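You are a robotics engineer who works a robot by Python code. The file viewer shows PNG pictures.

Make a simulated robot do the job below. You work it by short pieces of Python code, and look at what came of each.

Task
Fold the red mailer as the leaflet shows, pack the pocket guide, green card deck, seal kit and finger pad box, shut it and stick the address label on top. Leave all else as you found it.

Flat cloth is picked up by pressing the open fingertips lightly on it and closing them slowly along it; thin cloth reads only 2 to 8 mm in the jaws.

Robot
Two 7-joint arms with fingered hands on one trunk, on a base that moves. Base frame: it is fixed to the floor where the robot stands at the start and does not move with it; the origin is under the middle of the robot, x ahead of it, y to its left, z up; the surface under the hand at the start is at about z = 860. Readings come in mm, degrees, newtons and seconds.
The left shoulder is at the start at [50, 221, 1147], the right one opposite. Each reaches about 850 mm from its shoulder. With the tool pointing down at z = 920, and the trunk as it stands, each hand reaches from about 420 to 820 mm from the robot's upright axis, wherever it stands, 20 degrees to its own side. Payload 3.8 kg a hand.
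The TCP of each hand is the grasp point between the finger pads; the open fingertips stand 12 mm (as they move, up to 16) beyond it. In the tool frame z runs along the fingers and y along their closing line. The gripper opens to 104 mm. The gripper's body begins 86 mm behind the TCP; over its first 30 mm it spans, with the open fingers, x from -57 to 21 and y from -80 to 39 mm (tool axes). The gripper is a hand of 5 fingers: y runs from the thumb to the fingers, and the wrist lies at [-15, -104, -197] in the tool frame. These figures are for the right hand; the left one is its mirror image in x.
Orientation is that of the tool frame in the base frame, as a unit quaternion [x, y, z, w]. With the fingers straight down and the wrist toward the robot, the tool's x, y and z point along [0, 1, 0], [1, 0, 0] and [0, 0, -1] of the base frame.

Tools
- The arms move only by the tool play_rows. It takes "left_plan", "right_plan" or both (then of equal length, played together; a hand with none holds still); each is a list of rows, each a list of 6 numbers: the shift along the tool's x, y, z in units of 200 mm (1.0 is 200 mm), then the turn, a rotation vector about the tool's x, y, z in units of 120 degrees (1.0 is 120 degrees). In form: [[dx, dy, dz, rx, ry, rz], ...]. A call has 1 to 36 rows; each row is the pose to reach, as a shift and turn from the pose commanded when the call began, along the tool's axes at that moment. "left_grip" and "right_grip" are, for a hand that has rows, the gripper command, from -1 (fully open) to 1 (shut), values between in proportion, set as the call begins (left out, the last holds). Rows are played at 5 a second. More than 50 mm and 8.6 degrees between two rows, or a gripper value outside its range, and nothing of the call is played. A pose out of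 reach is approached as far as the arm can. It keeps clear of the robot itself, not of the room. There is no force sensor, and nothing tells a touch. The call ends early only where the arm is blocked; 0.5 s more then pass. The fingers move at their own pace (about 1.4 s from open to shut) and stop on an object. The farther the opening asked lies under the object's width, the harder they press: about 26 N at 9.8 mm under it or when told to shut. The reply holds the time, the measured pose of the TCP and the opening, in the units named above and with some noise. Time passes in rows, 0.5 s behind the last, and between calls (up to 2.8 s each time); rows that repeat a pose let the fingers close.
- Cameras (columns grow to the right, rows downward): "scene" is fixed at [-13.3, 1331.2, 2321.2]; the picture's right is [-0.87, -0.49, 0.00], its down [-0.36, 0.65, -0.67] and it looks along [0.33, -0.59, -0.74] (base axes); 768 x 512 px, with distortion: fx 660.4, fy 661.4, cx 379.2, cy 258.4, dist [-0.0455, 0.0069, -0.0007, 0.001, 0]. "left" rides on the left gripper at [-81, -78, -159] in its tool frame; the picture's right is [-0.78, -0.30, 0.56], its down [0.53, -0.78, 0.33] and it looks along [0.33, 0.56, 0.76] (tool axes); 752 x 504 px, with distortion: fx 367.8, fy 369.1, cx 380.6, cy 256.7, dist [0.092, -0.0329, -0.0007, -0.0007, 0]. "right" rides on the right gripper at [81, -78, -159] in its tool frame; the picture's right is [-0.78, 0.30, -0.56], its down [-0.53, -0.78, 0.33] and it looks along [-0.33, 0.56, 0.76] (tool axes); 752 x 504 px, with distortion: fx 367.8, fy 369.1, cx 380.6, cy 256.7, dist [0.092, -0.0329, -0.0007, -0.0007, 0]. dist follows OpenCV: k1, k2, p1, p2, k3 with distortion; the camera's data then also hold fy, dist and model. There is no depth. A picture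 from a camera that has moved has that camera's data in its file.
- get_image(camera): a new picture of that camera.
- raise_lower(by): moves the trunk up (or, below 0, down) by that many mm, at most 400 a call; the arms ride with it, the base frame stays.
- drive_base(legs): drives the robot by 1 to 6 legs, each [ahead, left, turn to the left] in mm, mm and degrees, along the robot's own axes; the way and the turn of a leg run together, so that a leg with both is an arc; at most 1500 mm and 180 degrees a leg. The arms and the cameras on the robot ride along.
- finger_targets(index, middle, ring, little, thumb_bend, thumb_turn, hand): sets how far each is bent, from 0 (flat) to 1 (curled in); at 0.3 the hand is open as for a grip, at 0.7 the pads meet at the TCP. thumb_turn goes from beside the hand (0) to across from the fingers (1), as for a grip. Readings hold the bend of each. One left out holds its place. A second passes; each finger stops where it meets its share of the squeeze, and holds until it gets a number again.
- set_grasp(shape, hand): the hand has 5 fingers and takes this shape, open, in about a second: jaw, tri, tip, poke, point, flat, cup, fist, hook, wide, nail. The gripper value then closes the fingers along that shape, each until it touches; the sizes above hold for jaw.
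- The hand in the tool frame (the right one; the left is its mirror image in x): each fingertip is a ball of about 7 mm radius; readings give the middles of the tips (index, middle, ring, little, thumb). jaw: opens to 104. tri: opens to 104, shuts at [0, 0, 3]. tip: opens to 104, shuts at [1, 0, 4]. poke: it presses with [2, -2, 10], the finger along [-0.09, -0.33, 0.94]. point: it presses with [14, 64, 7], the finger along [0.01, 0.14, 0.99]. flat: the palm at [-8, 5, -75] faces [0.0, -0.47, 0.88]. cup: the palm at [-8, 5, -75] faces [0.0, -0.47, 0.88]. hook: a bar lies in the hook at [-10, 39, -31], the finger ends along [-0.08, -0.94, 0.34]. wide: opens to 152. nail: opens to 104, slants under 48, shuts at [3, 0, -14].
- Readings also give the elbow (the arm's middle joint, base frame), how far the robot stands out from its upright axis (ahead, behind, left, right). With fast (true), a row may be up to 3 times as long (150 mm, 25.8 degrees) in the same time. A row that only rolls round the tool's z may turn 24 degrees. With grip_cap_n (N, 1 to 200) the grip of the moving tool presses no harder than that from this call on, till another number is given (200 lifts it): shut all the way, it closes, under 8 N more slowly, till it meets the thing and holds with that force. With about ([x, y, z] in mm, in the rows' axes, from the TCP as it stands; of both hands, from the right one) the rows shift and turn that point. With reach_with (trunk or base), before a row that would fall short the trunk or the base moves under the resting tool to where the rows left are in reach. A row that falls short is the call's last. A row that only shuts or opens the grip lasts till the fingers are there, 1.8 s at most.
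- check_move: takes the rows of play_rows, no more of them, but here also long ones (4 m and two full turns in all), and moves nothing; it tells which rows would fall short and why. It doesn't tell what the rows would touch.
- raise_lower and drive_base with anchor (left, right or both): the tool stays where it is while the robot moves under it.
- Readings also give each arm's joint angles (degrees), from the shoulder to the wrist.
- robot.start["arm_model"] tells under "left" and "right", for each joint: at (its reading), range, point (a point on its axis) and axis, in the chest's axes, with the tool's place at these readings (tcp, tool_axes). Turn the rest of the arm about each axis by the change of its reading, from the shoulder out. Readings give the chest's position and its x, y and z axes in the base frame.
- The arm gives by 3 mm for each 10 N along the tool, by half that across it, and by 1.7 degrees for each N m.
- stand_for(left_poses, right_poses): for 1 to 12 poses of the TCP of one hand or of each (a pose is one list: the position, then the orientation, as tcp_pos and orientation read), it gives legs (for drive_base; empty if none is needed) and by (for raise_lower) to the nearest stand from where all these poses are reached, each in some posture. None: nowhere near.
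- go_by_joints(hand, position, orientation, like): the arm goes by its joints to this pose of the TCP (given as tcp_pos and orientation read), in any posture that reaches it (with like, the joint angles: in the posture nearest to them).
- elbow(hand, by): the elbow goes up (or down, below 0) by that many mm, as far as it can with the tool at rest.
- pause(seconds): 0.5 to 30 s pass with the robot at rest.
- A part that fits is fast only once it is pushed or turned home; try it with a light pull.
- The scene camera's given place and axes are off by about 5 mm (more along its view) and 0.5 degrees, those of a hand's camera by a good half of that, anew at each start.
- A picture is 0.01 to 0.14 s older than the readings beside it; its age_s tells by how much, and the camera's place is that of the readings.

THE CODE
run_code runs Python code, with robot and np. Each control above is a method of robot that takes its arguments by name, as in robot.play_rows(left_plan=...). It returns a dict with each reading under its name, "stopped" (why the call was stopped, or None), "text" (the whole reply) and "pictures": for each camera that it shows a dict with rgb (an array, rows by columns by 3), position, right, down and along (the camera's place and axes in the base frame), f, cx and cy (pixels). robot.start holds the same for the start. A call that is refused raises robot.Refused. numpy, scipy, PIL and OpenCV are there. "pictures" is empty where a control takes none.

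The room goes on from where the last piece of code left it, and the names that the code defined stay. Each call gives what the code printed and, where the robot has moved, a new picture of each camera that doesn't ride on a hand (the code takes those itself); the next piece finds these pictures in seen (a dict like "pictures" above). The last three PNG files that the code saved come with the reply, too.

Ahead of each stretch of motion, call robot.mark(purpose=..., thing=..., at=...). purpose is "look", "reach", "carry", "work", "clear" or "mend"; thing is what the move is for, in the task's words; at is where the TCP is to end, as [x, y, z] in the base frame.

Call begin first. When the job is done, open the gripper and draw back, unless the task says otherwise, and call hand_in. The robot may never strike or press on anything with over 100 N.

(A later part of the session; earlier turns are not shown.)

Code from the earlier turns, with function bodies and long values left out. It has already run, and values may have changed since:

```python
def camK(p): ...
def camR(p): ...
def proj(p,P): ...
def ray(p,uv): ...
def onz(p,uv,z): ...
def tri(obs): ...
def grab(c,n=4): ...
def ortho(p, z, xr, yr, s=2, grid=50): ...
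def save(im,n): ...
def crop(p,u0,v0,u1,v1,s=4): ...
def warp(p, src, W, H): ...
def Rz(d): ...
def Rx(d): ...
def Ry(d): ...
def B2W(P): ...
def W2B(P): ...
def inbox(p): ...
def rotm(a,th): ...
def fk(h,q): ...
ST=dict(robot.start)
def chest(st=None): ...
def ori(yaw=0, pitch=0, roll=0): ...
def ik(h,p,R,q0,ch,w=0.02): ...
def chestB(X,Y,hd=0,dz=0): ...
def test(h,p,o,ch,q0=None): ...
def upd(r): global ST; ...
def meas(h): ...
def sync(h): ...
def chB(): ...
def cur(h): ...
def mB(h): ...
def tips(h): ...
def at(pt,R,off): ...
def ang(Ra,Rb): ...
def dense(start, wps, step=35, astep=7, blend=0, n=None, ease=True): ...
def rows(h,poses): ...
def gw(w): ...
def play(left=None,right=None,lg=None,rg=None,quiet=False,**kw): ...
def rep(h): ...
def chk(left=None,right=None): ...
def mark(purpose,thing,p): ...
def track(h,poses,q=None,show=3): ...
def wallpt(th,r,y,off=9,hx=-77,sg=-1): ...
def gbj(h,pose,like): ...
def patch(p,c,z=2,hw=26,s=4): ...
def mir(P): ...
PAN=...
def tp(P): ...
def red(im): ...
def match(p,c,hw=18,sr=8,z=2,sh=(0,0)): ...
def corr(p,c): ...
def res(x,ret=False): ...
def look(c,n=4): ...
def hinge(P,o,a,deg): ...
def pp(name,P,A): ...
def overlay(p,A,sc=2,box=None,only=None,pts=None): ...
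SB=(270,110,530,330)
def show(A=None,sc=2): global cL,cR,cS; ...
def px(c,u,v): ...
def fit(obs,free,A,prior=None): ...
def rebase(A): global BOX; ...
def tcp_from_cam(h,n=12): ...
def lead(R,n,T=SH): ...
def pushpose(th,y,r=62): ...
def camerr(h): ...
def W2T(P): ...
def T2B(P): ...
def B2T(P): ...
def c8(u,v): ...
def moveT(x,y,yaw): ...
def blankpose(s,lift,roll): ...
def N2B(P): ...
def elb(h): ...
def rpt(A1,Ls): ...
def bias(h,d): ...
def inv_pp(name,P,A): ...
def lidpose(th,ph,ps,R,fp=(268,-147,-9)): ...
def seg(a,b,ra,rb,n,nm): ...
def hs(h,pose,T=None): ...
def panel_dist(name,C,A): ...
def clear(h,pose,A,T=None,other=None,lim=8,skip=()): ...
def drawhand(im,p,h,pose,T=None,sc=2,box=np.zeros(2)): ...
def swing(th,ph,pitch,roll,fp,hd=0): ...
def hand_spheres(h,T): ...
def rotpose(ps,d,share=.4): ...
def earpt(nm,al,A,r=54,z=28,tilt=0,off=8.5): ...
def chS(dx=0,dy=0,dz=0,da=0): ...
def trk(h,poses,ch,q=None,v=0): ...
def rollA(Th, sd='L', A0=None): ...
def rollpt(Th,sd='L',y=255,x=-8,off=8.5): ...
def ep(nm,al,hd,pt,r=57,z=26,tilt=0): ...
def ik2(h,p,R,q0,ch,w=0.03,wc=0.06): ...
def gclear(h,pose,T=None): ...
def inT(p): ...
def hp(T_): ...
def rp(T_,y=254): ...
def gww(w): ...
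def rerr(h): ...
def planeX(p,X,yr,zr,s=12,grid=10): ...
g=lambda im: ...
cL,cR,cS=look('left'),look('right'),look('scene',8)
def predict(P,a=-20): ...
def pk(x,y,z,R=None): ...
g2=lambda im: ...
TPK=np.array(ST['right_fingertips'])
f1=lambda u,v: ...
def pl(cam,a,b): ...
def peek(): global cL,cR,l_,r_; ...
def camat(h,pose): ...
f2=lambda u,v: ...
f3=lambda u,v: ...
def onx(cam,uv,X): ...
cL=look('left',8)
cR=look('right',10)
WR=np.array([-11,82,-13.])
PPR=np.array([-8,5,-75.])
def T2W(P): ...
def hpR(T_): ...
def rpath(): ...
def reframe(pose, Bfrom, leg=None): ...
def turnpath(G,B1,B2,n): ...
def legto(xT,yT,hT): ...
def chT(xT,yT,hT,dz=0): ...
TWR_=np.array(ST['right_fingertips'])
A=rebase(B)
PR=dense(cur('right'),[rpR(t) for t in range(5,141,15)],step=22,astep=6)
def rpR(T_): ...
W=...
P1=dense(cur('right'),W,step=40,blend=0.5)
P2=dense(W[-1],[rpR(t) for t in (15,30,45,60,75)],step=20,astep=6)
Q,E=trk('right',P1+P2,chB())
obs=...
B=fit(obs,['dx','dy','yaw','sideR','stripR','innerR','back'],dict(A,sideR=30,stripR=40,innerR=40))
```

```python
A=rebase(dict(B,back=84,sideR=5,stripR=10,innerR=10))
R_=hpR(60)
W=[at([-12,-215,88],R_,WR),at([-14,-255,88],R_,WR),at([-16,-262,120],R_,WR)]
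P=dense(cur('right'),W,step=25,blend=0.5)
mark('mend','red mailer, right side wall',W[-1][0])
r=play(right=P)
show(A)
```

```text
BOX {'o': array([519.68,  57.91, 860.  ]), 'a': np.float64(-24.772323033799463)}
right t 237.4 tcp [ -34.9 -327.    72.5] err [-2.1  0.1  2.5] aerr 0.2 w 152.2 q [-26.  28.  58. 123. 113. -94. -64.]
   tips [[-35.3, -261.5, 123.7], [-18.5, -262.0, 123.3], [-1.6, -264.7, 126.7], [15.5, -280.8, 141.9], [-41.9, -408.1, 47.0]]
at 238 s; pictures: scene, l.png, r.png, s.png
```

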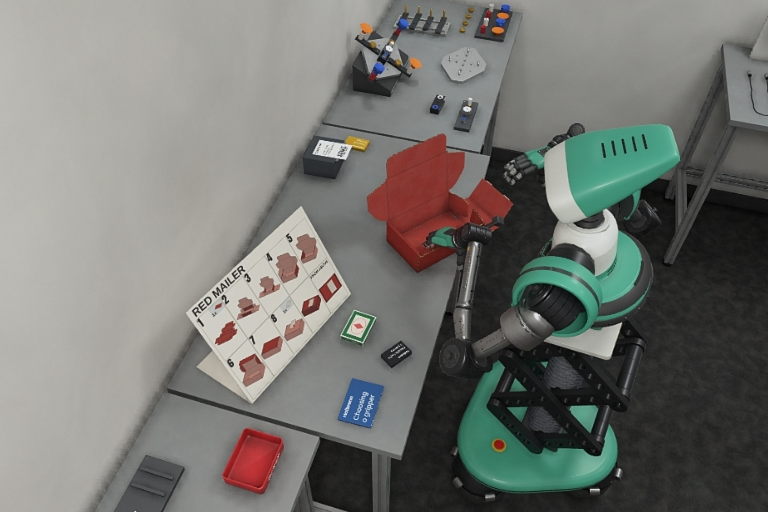

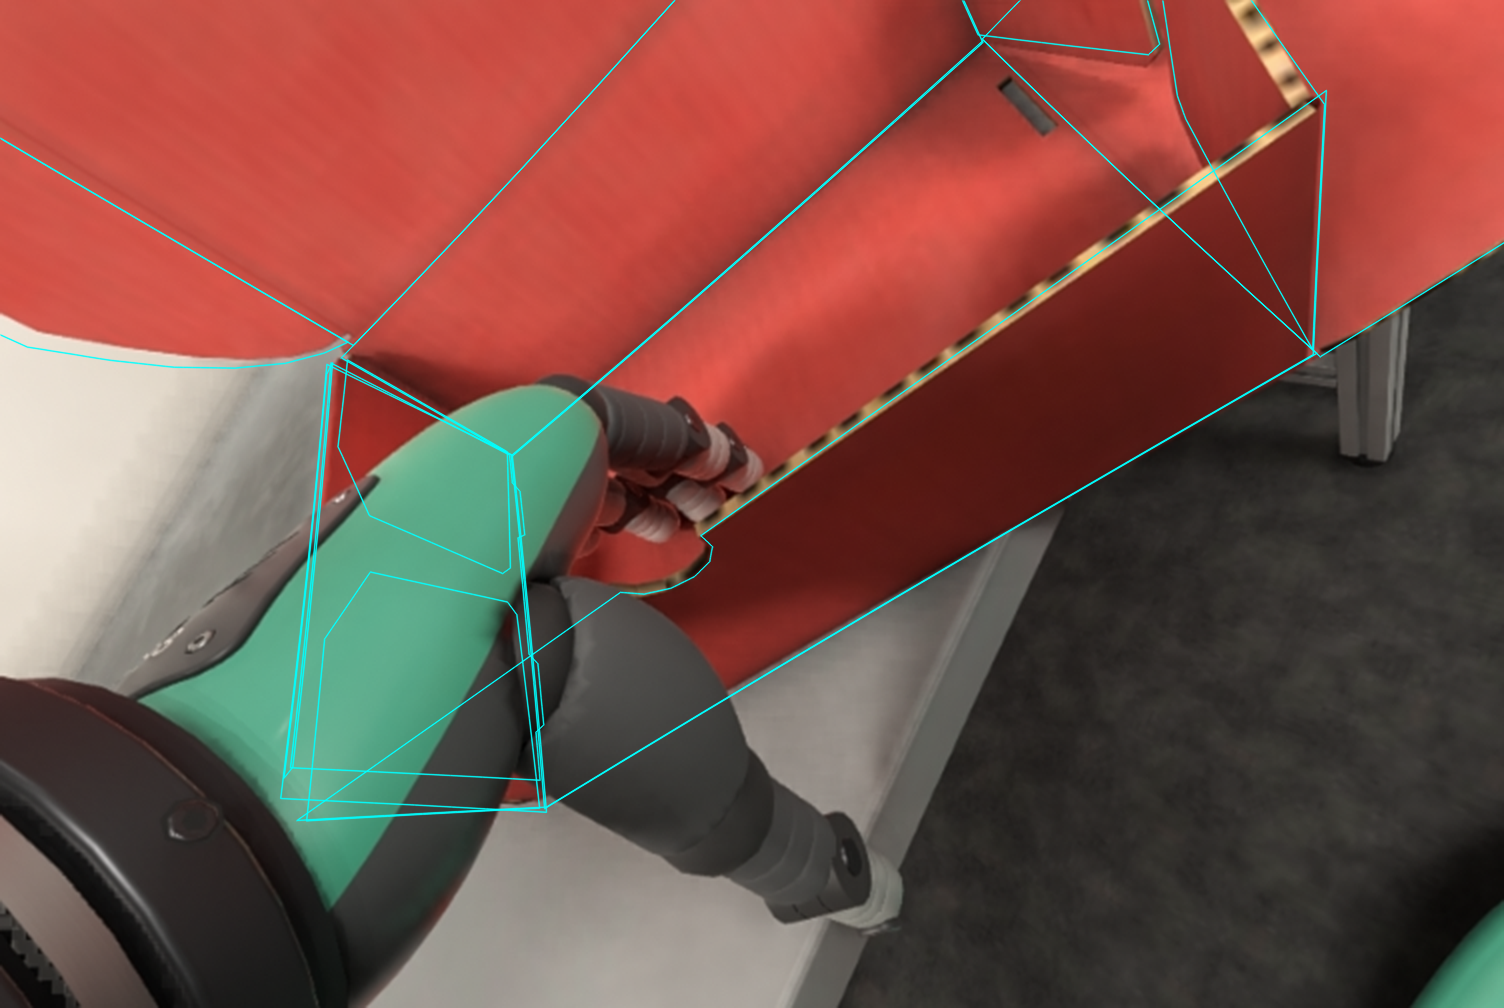

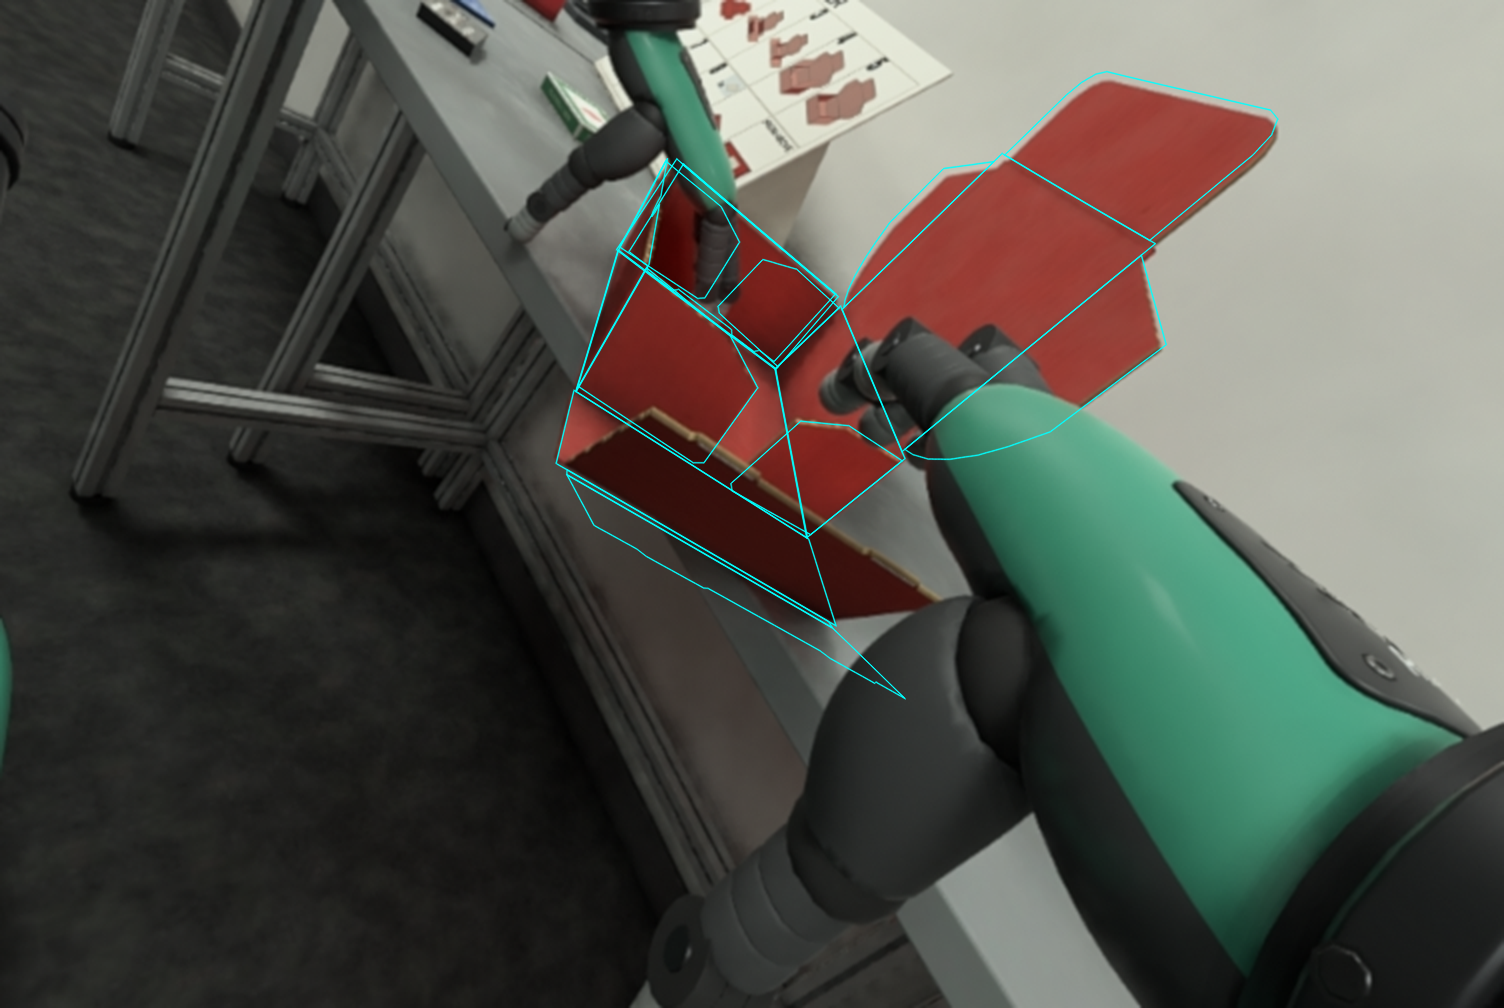

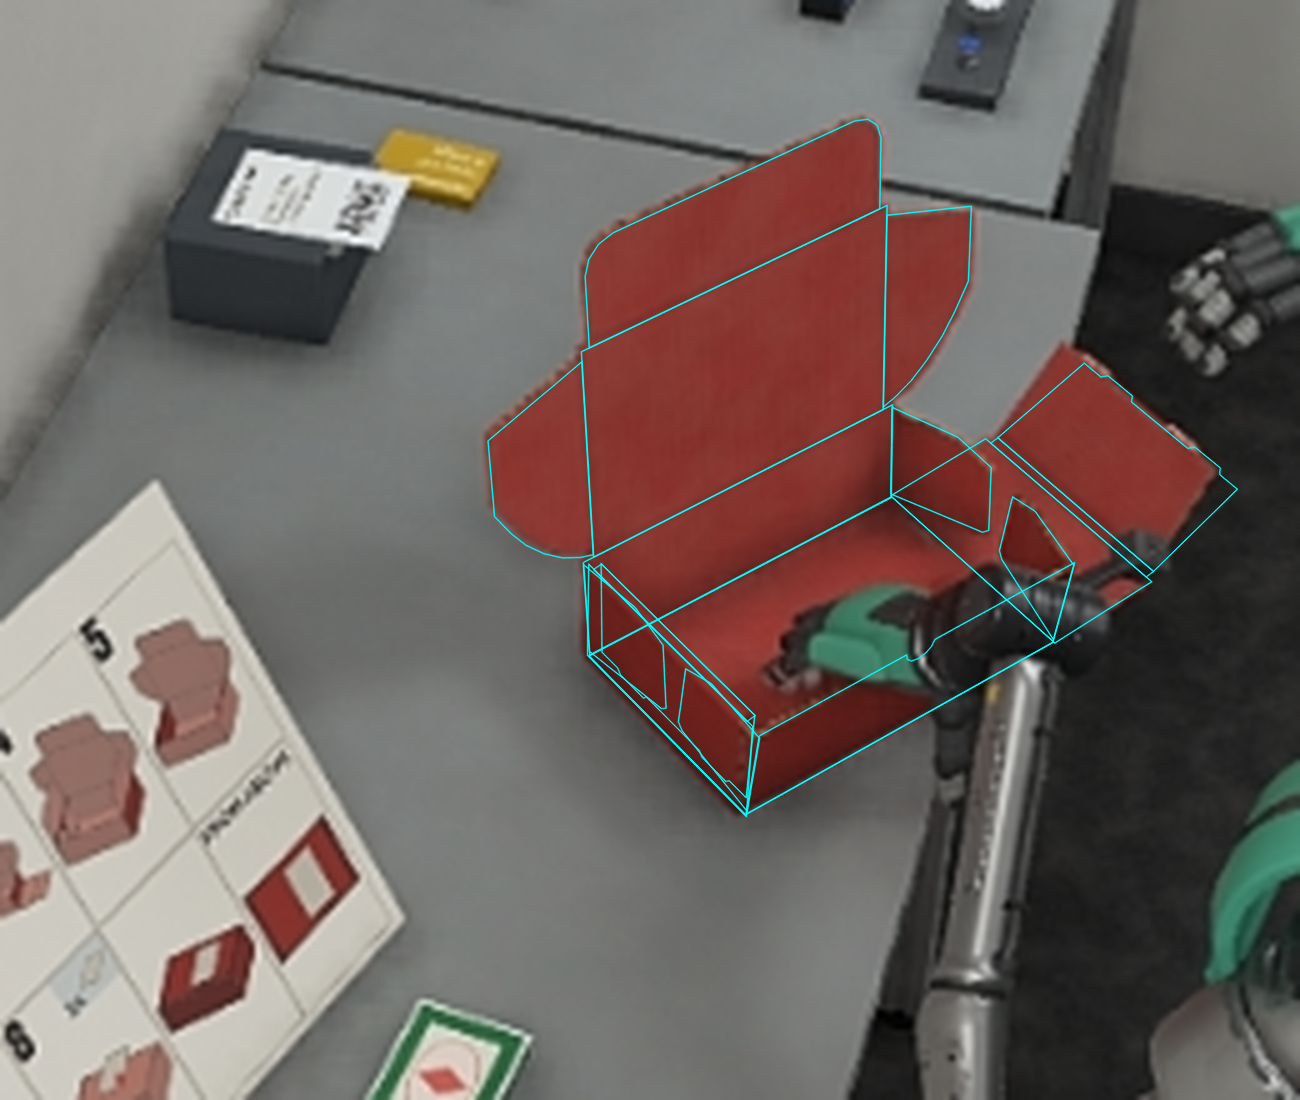

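```python
A['stripR']=A['innerR']=21
show(A); rep('left'); rep('right')
print(PAN)
```

```text
left t 237.4 tcp [-76.2  15.7  12.1] err [1.5 1.9 9.1] aerr 2.4 w 95.1 q [ 40.  20. -56. 126.  16. -92.  40.]
   tips [[-17.5, 9.8, 11.5], [-17.5, 26.8, 10.3], [-16.0, 43.1, 14.4], [-20.5, 58.1, 33.9], [-135.0, 15.3, 8.5]]
right t 237.4 tcp [ -34.9 -327.    72.5] err [-2.1  0.1  2.5] aerr 0.2 w 152.2 q [-26.  28.  58. 123. 113. -94. -64.]
   tips [[-35.3, -261.5, 123.7], [-18.5, -262.0, 123.3], [-1.6, -264.7, 126.7], [15.5, -280.8, 141.9], [-41.9, -408.1, 47.0]]
{'base': [(-77.5, -118.5), (-77.5, 118.5), (77.5, 118.5), (77.5, -118.5)], 'front': [(-77.5, -118), (-77.5, 118), (-152, 118), (np.float64(-152.0), np.float64(10.5)), (np.float64(-146.75), np.float64(9.093266739736606)), (np.float64(-142.9067332602634), np.float64(5.250000000000001)), (np.float64(-141.5), np.float64(6.429395695523604e-16)), (np.float64(-142.9067332602634), np.float64(-5.249999999999997)), (np.float64(-146.75), np.float64(-9.093266739736604)), (np.float64(-152.0), np.float64(-10.5)), (-152, -118)], 'back': [(77.5, -118), (77.5, 118), (151.5, 118), (151.5, -118)], 'lid': [(151.5, -110.5), (151.5, 110.5), (303, 110.5), (303, -110.5)], 'tuck': [(303, -105), (303, 105), (352, 105), (362, 102), (369, 95), (372, 85), (372, -85), (369, -95), (362, -102), (352, -105)], 'dustL': [(296, 110.5), (273, 176.5), (218, 176.5), (200, 166.5), (186, 157), (173, 145), (163, 132.5), (156.5, 120), (153.5, 110.5)], 'earBL': [(80.5, 118), (80.5, 186), (84, 190.5), (134, 190.5), (147, 166), (149.5, 118)], 'earFL': [(-80.5, 118), (-80.5, 186), (-84, 190.5), (-134, 190.5), (-147, 166), (-150, 118)], 'sideL': [(-78.5, 118.5), (-78.5, 197), (78.5, 197), (78.5, 118.5)], 'stripL': [(-73.5, 197), (-73.5, 203), (73.5, 203), (73.5, 197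)], 'innerL': [(-73.5, 203), (-71, 276.5), (-55, 276.5), (-52, 280), (-29, 280), (-26, 276.5), (26, 276.5), (29, 280), (52, 280), (55, 276.5), (71, 276.5), (73.5, 203)], 'dustR': [(296, -110.5), (273, -176.5), (218, -176.5), (200, -166.5), (186, -157), (173, -145), (163, -132.5), (156.5, -120), (153.5, -110.5)], 'earBR': [(80.5, -118), (80.5, -186), (84, -190.5), (134, -190.5), (147, -166), (149.5, -118)], 'earFR': [(-80.5, -118), (-80.5, -186), (-84, -190.5), (-134, -190.5), (-147, -166), (-150, -118)], 'sideR': [(-78.5, -118.5), (-78.5, -197), (78.5, -197), (78.5, -118.5)], 'stripR': [(-73.5, -197), (-73.5, -203), (73.5, -203), (73.5, -197)], 'innerR': [(-73.5, -203), (-71, -276.5), (-55, -276.5), (-52, -280), (-29, -280), (-26, -276.5), (26, -276.5), (29, -280), (52, -280), (55, -276.5), (71, -276.5), (73.5, -203)]}
at 240 s; pictures: l.png, r.png, s.png
```

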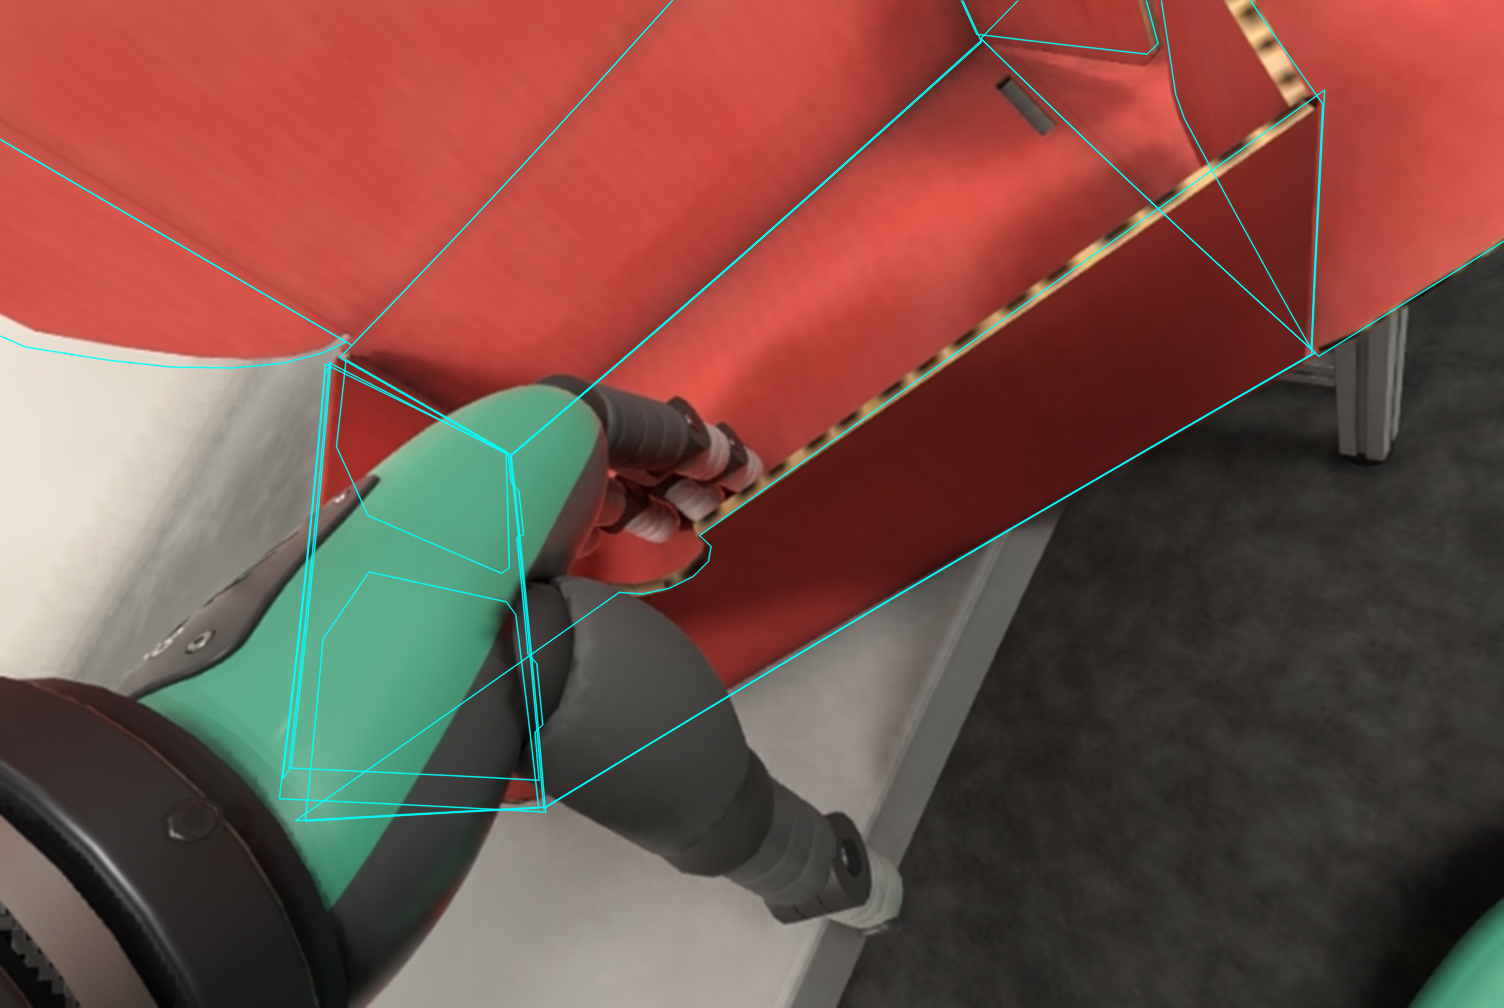

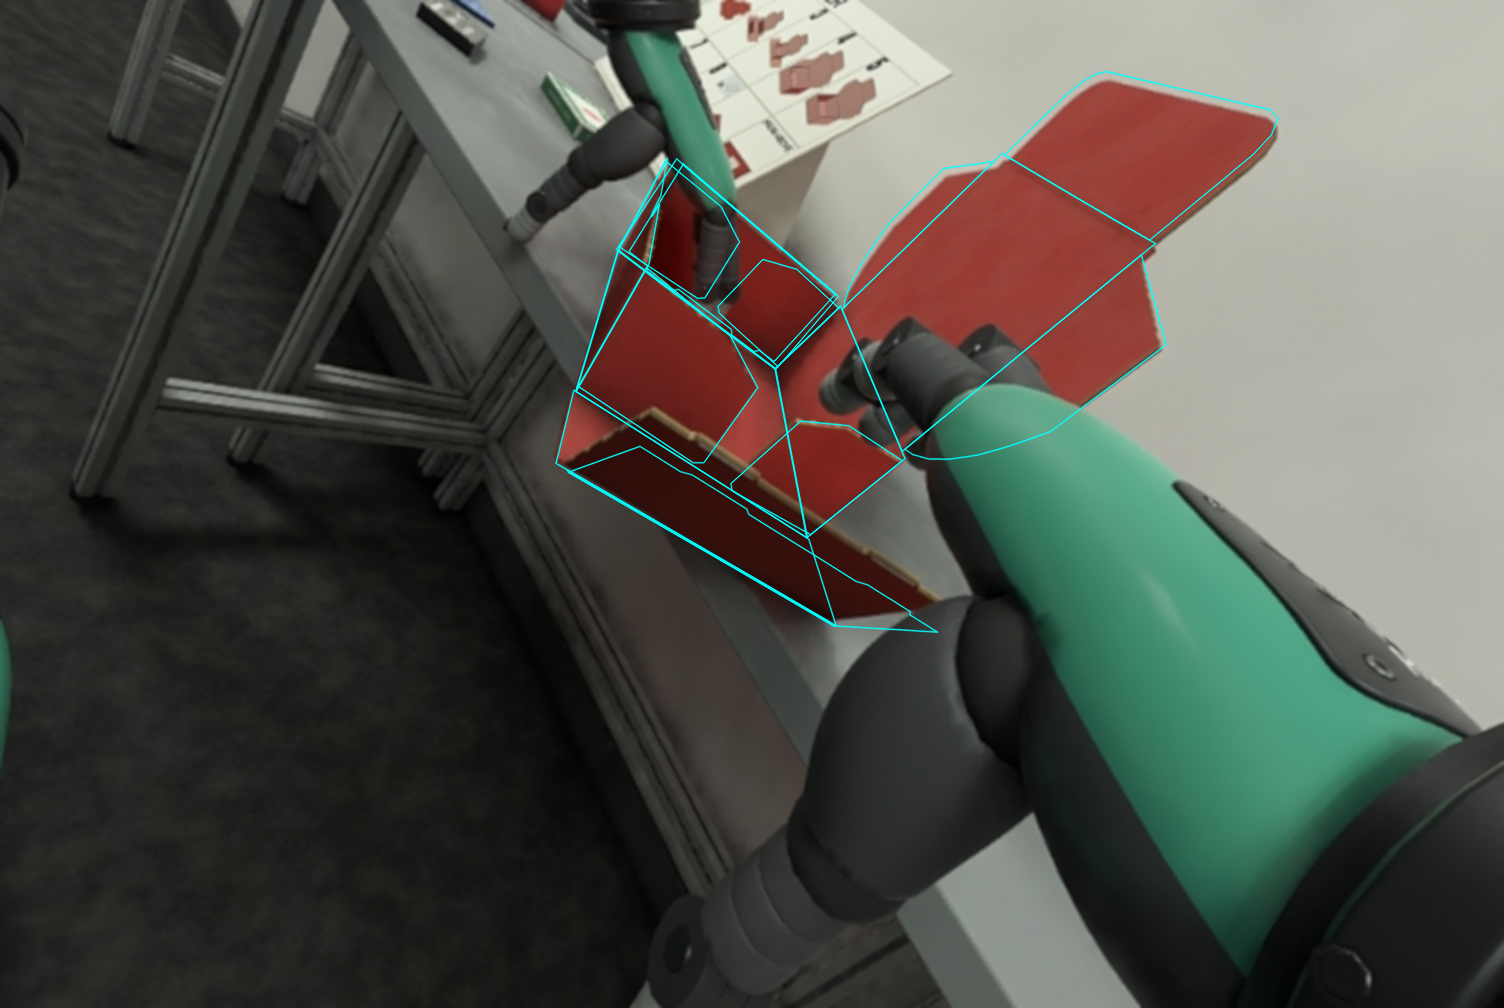

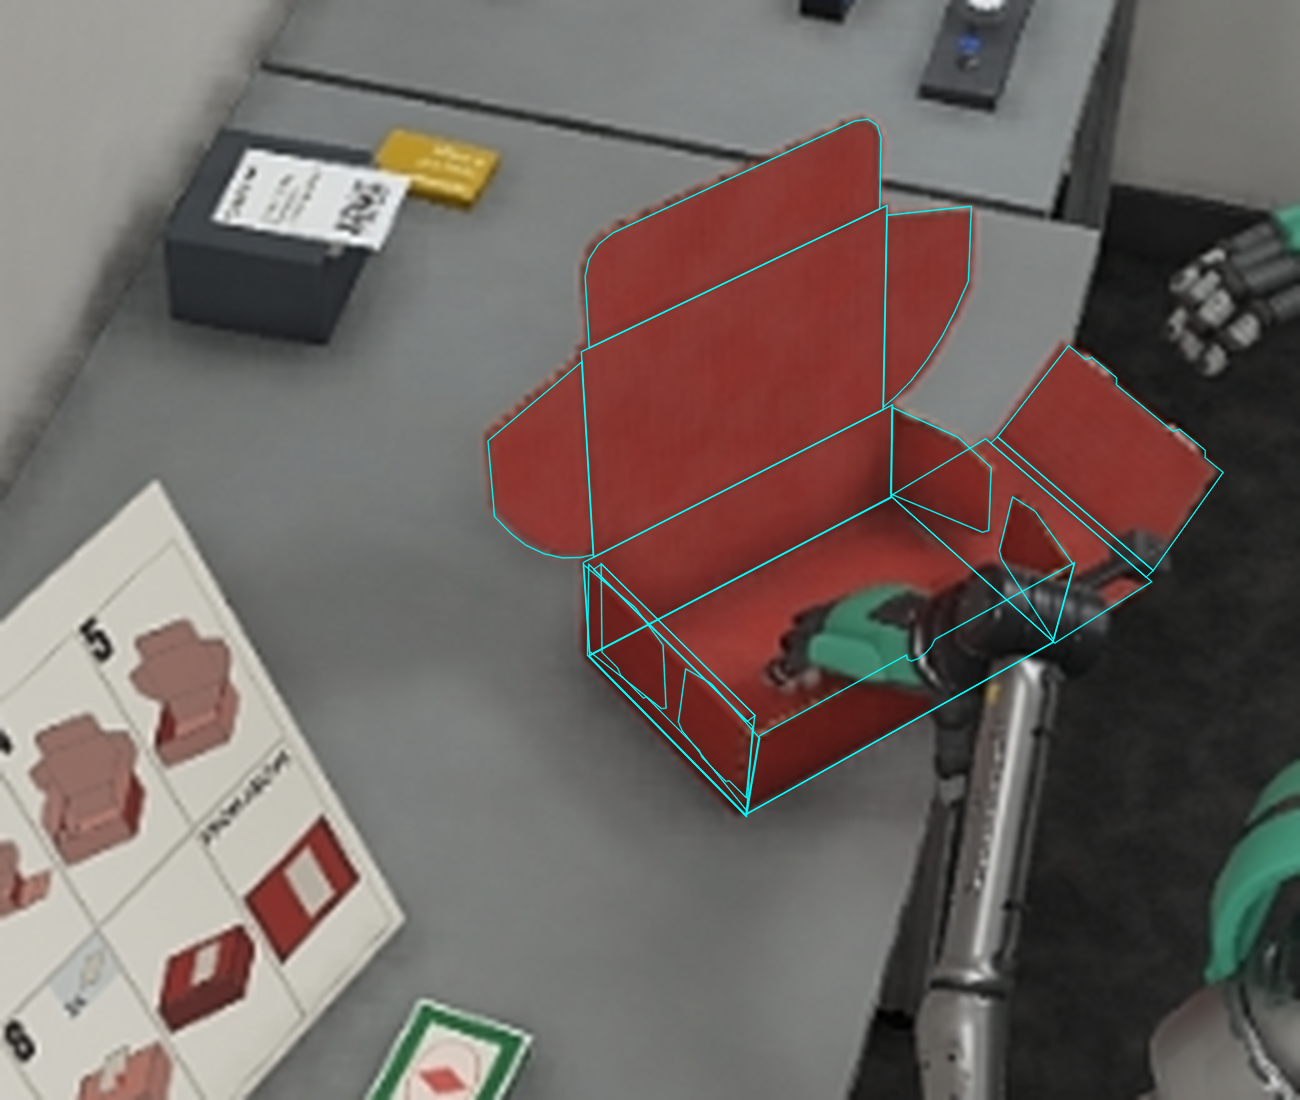

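```python
obs=[('r','innerR',(-71,-276.5),(652,409)),('r','innerR',[(-71,-276.5),(71,-276.5)],(820,522)),('r','innerR',[(-71,-276.5),(71,-276.5)],(930,594)),('r','innerR',(-73.5,-203),(563,464)),
('s','innerR',(71,-276.5),(1069,344)),('s','innerR',(-71,-276.5),(1223,470))]
B=fit(obs,['sideR','stripR','innerR'],A)
print(pp('innerR',[[-71,-276.5],[71,-276.5],[0,-280],[0,-203]],B).round(1))
print(pp('earBR',PAN['earBR'],A).round(1)); print(pp('earFR',PAN['earFR'],A).round(1))
for a in (85,90,120,135,145): print(a,pp('earBR',[(84,-190.5),(134,-190.5)],dict(A,earBR=a)).round(0).tolist(),pp('earFR',[(-84,-190.5),(-134,-190.5)],dict(A,earFR=a)).round(0).tolist())
print(WR,PPR,TWR_,TPK)
```

```text
{'sideR': 3.0, 'stripR': 72.8, 'innerR': -20.6} res [ 0.8  1.9  0.2  0.4  3.4  1.1 -2.7  0.  -2.6  0.3]
[[ -71.  -240.1   71.1]
 [  71.  -240.1   71.1]
 [   0.  -242.1   74. ]
 [   0.  -198.1   10.8]]
[[  77.7 -117.7    3.7]
 [  13.1 -137.7   10.5]
 [   9.2 -139.    14.4]
 [  14.4 -139.    64.1]
 [  39.  -131.8   74.6]
 [  84.9 -117.7   72.3]]
[[ -77.7 -117.7    3.7]
 [ -11.6 -132.5    9.6]
 [  -7.5 -133.5   13.4]
 [ -11.9 -133.5   63.2]
 [ -36.9 -128.2   74.1]
 [ -83.8 -117.7   72.9]]
85 [[6.0, -124.0, 15.0], [12.0, -124.0, 64.0]] [[-6.0, -124.0, 14.0], [-11.0, -124.0, 63.0]]
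90 [[6.0, -118.0, 15.0], [11.0, -118.0, 64.0]] [[-6.0, -118.0, 14.0], [-10.0, -118.0, 63.0]]
120 [[16.0, -81.0, 14.0], [21.0, -81.0, 63.0]] [[-16.0, -81.0, 13.0], [-20.0, -81.0, 63.0]]
135 [[27.0, -67.0, 13.0], [33.0, -67.0, 62.0]] [[-27.0, -67.0, 12.0], [-32.0, -67.0, 61.0]]
145 [[37.0, -58.0, 11.0], [42.0, -58.0, 61.0]] [[-37.0, -58.0, 11.0], [-41.0, -58.0, 61.0]]
[-11.  82. -13.] [ -8.   5. -75.] [[  5.   78.8 -11.4]
 [-11.   81.6 -12.3]
 [-28.3  79.5 -14.2]
 [-45.4  70.  -30.4]
 [ -0.9 -79.4 -10.1]] [[  2.7   1.8   4.6]
 [ -9.3  -3.5 -41.3]
 [-25.1  -7.5 -50. ]
 [-40.   -9.  -55.6]
 [ 10.3   0.8 -37.9]]
at 240 s; pictures: none, as the robot has not moved
```

```python
A=dict(A,sideR=4,stripR=40,innerR=12)
print(pp('innerR',[[0,-276.5],[0,-203]],A).round(1))
TS=np.array([[6,8,4],[-11,8,4],[-27,9,0],[-42,11,-12],[0,-9,3.]])
def earang(h,pose,T,k,A):
    C,r,n=hs(h,pose,T); best=None
    for a in np.arange(175,60,-1.):
        d,z=panel_dist(k,C,dict(A,**{k:a})); d=d-r
        if d.min()<0: i=d.argmin(); return a,n[i],C[i].round()
    return None
Lh=hs('left',mB('left'))
for pit in (25,33,40):
  for nm,p in (('st',(-34,-160,36)),('p1',(-35,-90,36)),('st2',(2,-152,34)),('p2',(2,-88,34))):
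    P=(np.array(p,float),ori(90,pit))
    print(pit,nm,earang('right',P,TS,'earFR',A),earang('right',P,TS,'earBR',A),clear('right',P,A,TS,Lh,12,skip=('earFR','earBR')))
```

```text
[[   0.  -242.    71.4]
 [   0.  -200.9   10.5]]
25 st (np.float64(76.0), 'ringM', array([  -7., -143.,   61.])) None {}
25 p1 (np.float64(144.0), 'indexM', array([-41., -76.,  58.])) None {}
25 st2 (np.float64(79.0), 'indexM', array([  -4., -138.,   56.])) (np.float64(85.0), 'ringP', array([  30., -131.,   79.])) {}
25 p2 (np.float64(103.0), 'thumbM', array([   1., -105.,   42.])) (np.float64(142.0), 'littleM', array([ 45., -81.,  67.])) {}
33 st (np.float64(72.0), 'middleM', array([ -23., -147.,   59.])) None {'thumbB>innerR+': 8, 'wrist>innerR+': 10}
33 p1 (np.float64(142.0), 'indexM', array([-41., -79.,  59.])) None {}
33 st2 (np.float64(74.0), 'indexT', array([  -4., -143.,   35.])) (np.float64(80.0), 'middleM', array([  13., -139.,   57.])) {'wrist>innerR+': 6}
33 p2 (np.float64(103.0), 'thumbM', array([   1., -106.,   40.])) (np.float64(140.0), 'littleT', array([ 44., -85.,  50.])) {}
40 st (np.float64(69.0), 'middleM', array([ -23., -150.,   61.])) None {'thumbB>innerR+': -1, 'wrist>innerR-': 6}
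40 p1 (np.float64(142.0), 'indexT', array([-41., -81.,  38.])) (np.float64(112.0), 'littleT', array([  7., -89.,  52.])) {'wrist>innerR+': -2}
40 st2 (np.float64(74.0), 'indexT', array([  -4., -143.,   36.])) (np.float64(78.0), 'middleM', array([  13., -142.,   59.])) {'thumbB>innerR+': 4, 'palm>innerR+': 10, 'wrist>innerR-': -1}
40 p2 (np.float64(103.0), 'thumbM', array([   1., -107.,   37.])) (np.float64(139.0), 'littleT', array([ 44., -87.,  50.])) {'wrist>innerR+': -2}
at 240 s; pictures: none, as the robot has not moved
```

```python
R_=ori(90,27)
V=lambda *a: np.array(a,float)
s0=cur('right')
P0=dense(s0,[(V(-38,-290,108),ori(88,27)),(V(-42,-228,114),R_),(V(-45,-168,84),R_),(V(-46,-155,34),R_),(V(-45,-115,28),R_),(V(-35,-85,27),R_)],step=20,blend=0.5)
P0+= [P0[-1]]*2
P1=dense(P0[-1],[(V(-45,-115,28),R_),(V(-44,-152,28),R_),(V(13,-160,26),R_),(V(14,-115,25),R_),(V(5,-82,25),R_)],step=22,blend=0.5)
P1+=[P1[-1]]*2
for i,P in enumerate(P0+P1):
    c=clear('right',P,A,TS,Lh,8,skip=('earFR','earBR'))
    if c: print(i,P[0].round(),c)
Q,E=trk('right',P0+P1,chB());print(len(P0),len(P1),E.max(),Q.min(0).round(),Q.max(0).round())
chk(right=P0);
```

```text
21 [ -44. -135.   28.] {'wrist>innerR+': 8}
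22 [ -39. -151.   28.] {'wrist>innerR+': 7}
24 [  -0. -158.   26.] {'thumbT>sideR+': 7}
25 [  13. -152.   26.] {'thumbT>sideR+': 7, 'wrist>innerR+': 4}
26 [  14. -132.   25.] {'wrist>innerR+': 6}
19 13 0.0016252009993031693 [-25.  29.   6. 121.  85. -94. -63.] [  0.  39.  58. 136. 114. -64. -46.]
every row is in reach
right fingertips at the last pose, as now bent (base frame): [[475.0, 58.0, 938.0], [491.0, 52.0, 938.0], [506.0, 44.0, 941.0], [516.0, 23.0, 957.0], [418.0, -79.0, 863.0]]
at 242 s; pictures: scene
```

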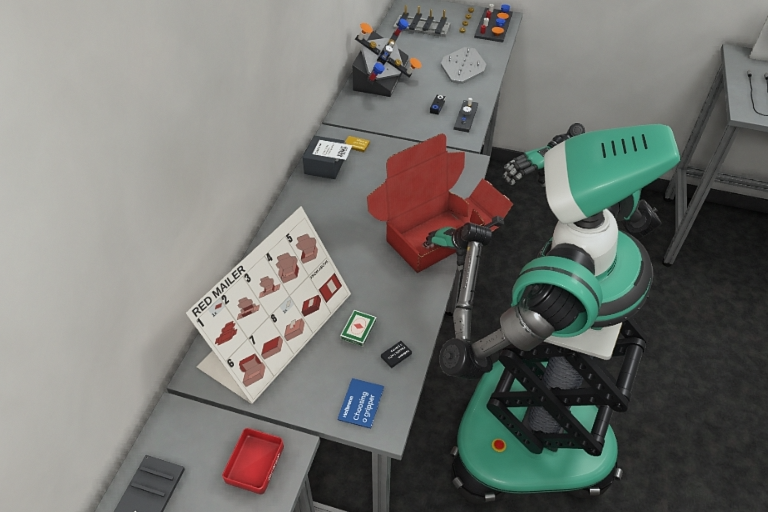

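```python
R_=ori(90,24)
P0=dense(s0,[(V(-38,-290,108),ori(88,26)),(V(-42,-228,114),R_),(V(-45,-170,84),R_),(V(-46,-158,34),R_),(V(-45,-117,28),R_),(V(-35,-85,27),R_)],step=20,blend=0.5)
mark('work','front right ear of the mailer',P0[-1][0])
play(right=P0+[P0[-1]],rg=gww(3)); rep('left')
show(dict(A,earFR=142))
```

```text
right t 246.5 tcp [-35.9 -88.8  36.3] err [-0.9 -3.8  9.3] aerr 0.7 w 91.4 q [ -7.  44.   8. 132.  84. -61. -40.]
   tips [[-42.4, -45.5, 51.8], [-25.7, -41.4, 53.3], [-7.6, -53.1, 51.8], [6.3, -53.7, 66.6], [-37.1, -152.7, 11.4]]
left t 246.5 tcp [-75.4  16.6  10.6] err [2.3 2.8 7.6] aerr 2.2 w 95.0 q [ 39.  20. -56. 126.  16. -92.  40.]
   tips [[-16.6, 11.3, 9.7], [-11.5, 27.6, 10.8], [-15.5, 44.6, 12.6], [-20.0, 59.5, 32.2], [-134.2, 15.7, 7.2]]
at 247 s; pictures: scene, l.png, r.png, s.png
```

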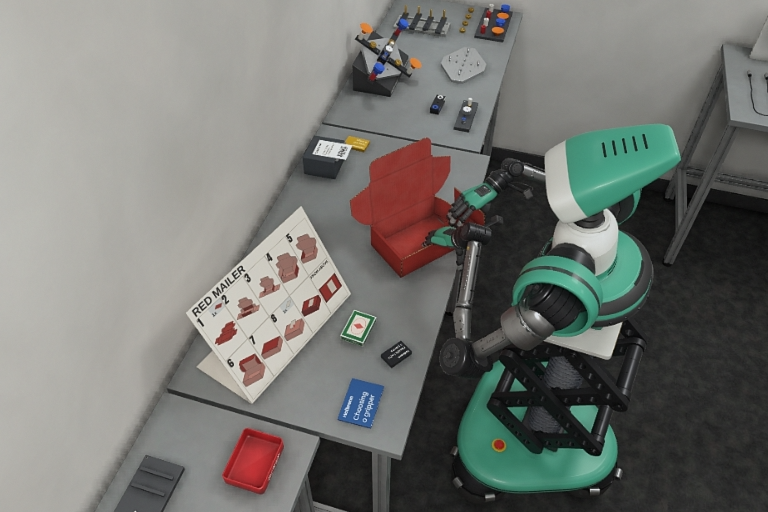

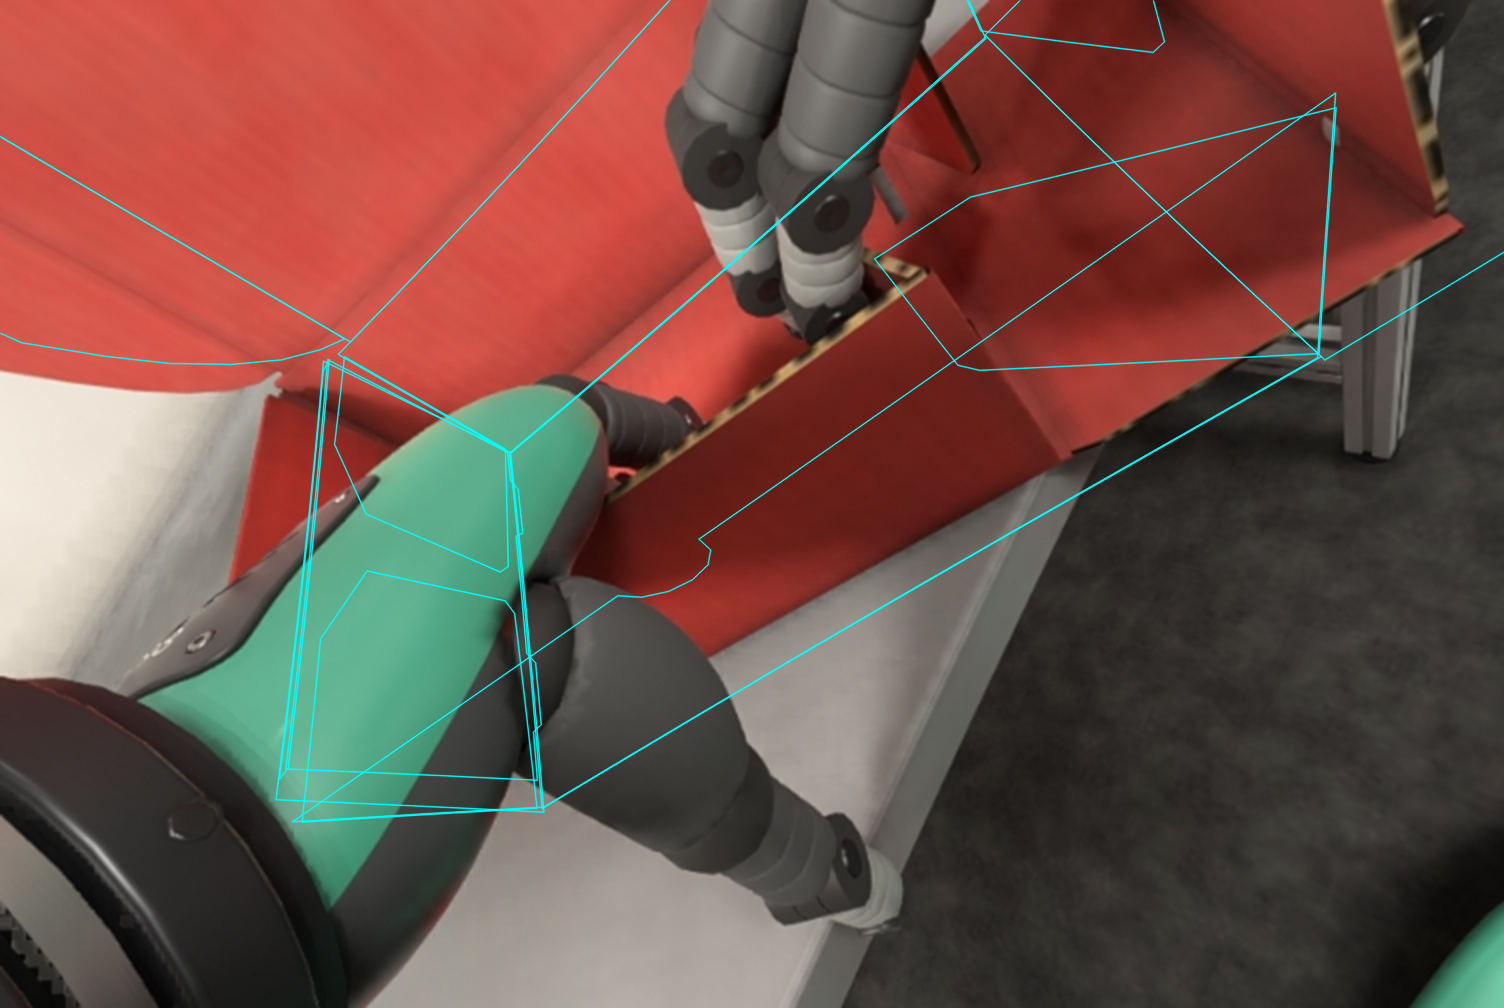

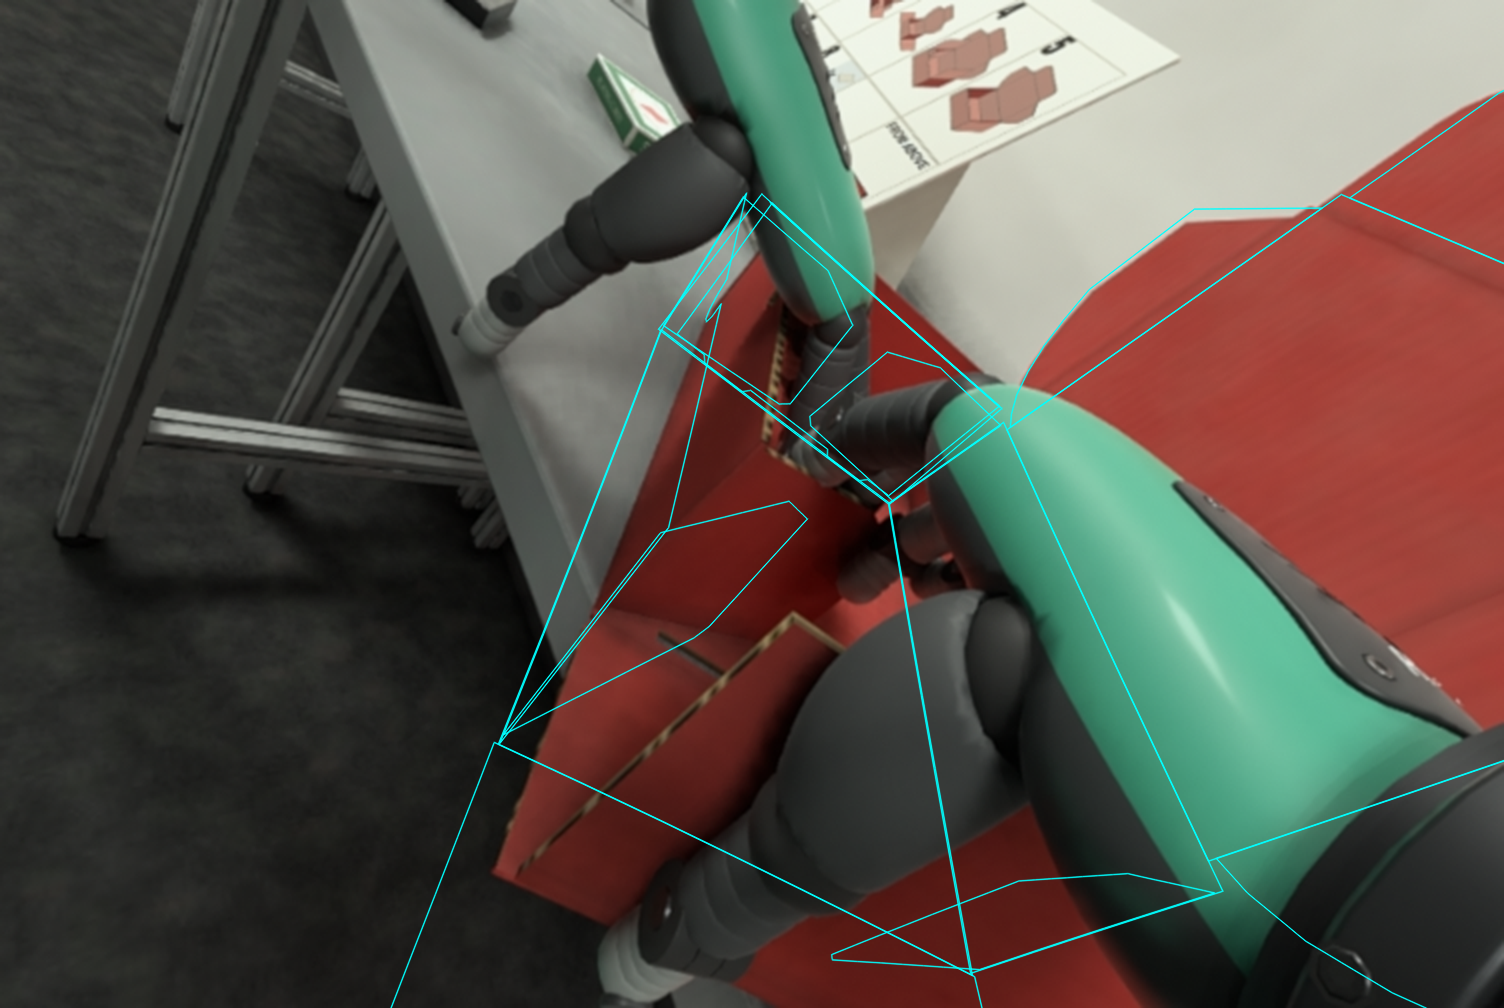

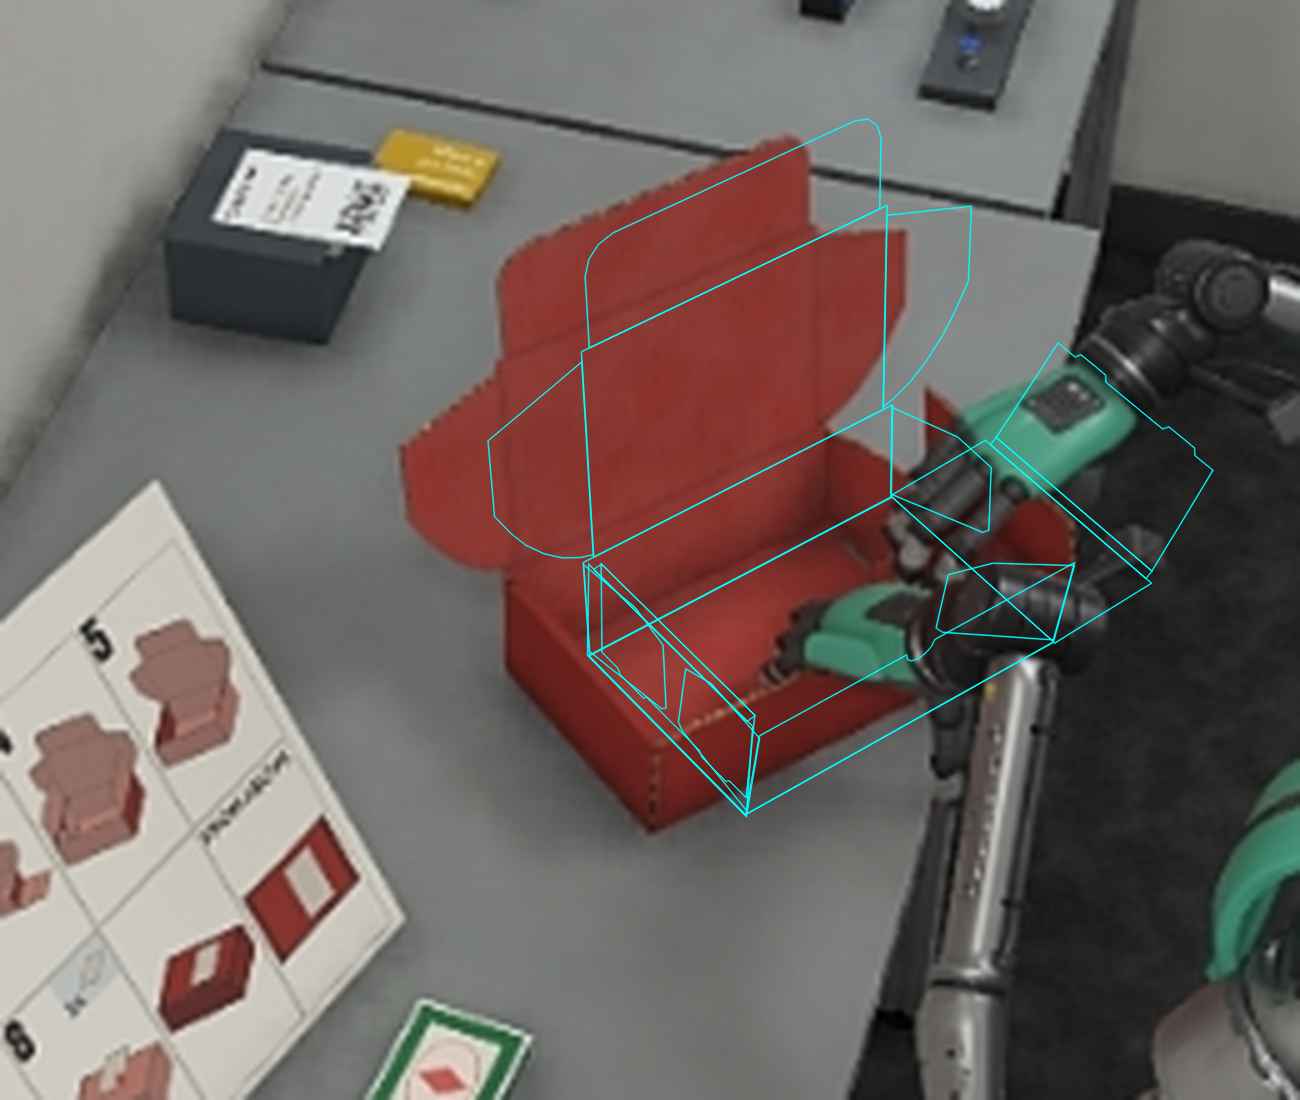

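```python
obs=[('s','base',(-77.5,121),(652,832)),('s','base',(77.5,121),(506,668)),('s','dustR',(273,-176.5),(905,231)),('s','dustL',(273,176.5),(400,450)),
('l','base',(-78.5,-119),(1073,455)),('l','sideR',(-78.5,-197),(1463,228)),('l','front',(-152,-118),(930,268)),('l','back',(151.5,118),(275,378)),
('r','sideR',(-78.5,-197),(494,874)),('r','innerR',(-71,-276.5),(793,613)),('r','base',(-78.5,-119),(592,610)),('r','dustL',(273,176.5),(1186,224)),('r','earFR',(-134,-190.5),(885,513))]
B=fit(obs,['dx','dy','yaw','front','back','sideR','innerR','earFR'],dict(A,earFR=110,dy=50,dx=15))
save(overlay(cL,B,2),'l');save(overlay(cR,B,2),'r');save(overlay(cS,B,5,SB),'s')
print(ST.keys())
print(ST['right_finger_bends'] if 'right_finger_bends' in ST else '')
```

```text
{'dx': 16.6, 'dy': 45.9, 'yaw': -2.5, 'front': 90.4, 'back': 83.5, 'sideR': 4.9, 'innerR': 61.9, 'earFR': 127.6} res [-0.2 -0.4  0.2 -0.6  0.2 -1.7 -0.  -1.2 -4.1  0.1 -0.4 -5.5  0.3  0.8  2.   0.8  0.7 -0.6 -3.6  0.5 -0.8  0.8  1.6 -1.4 -6.8  1.4]
dict_keys(['stopped', 'text', 't', 'left_tcp_pos', 'left_orientation', 'left_grip_width', 'left_shape', 'left_bend', 'left_fingertips', 'left_joint angles', 'left_elbow', 'right_tcp_pos', 'right_orientation', 'right_grip_width', 'right_shape', 'right_bend', 'right_fingertips', 'right_joint angles', 'right_elbow', 'trunk travel left (down, up)', 'robot x, y, heading', 'stands out', 'chest position', 'chest axes', 'pictures', 'arm_model', "left joints allow a turn about the tool's z of", "right joints allow a turn about the tool's z of"])
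at 247 s; pictures: l.png, r.png, s.png
```

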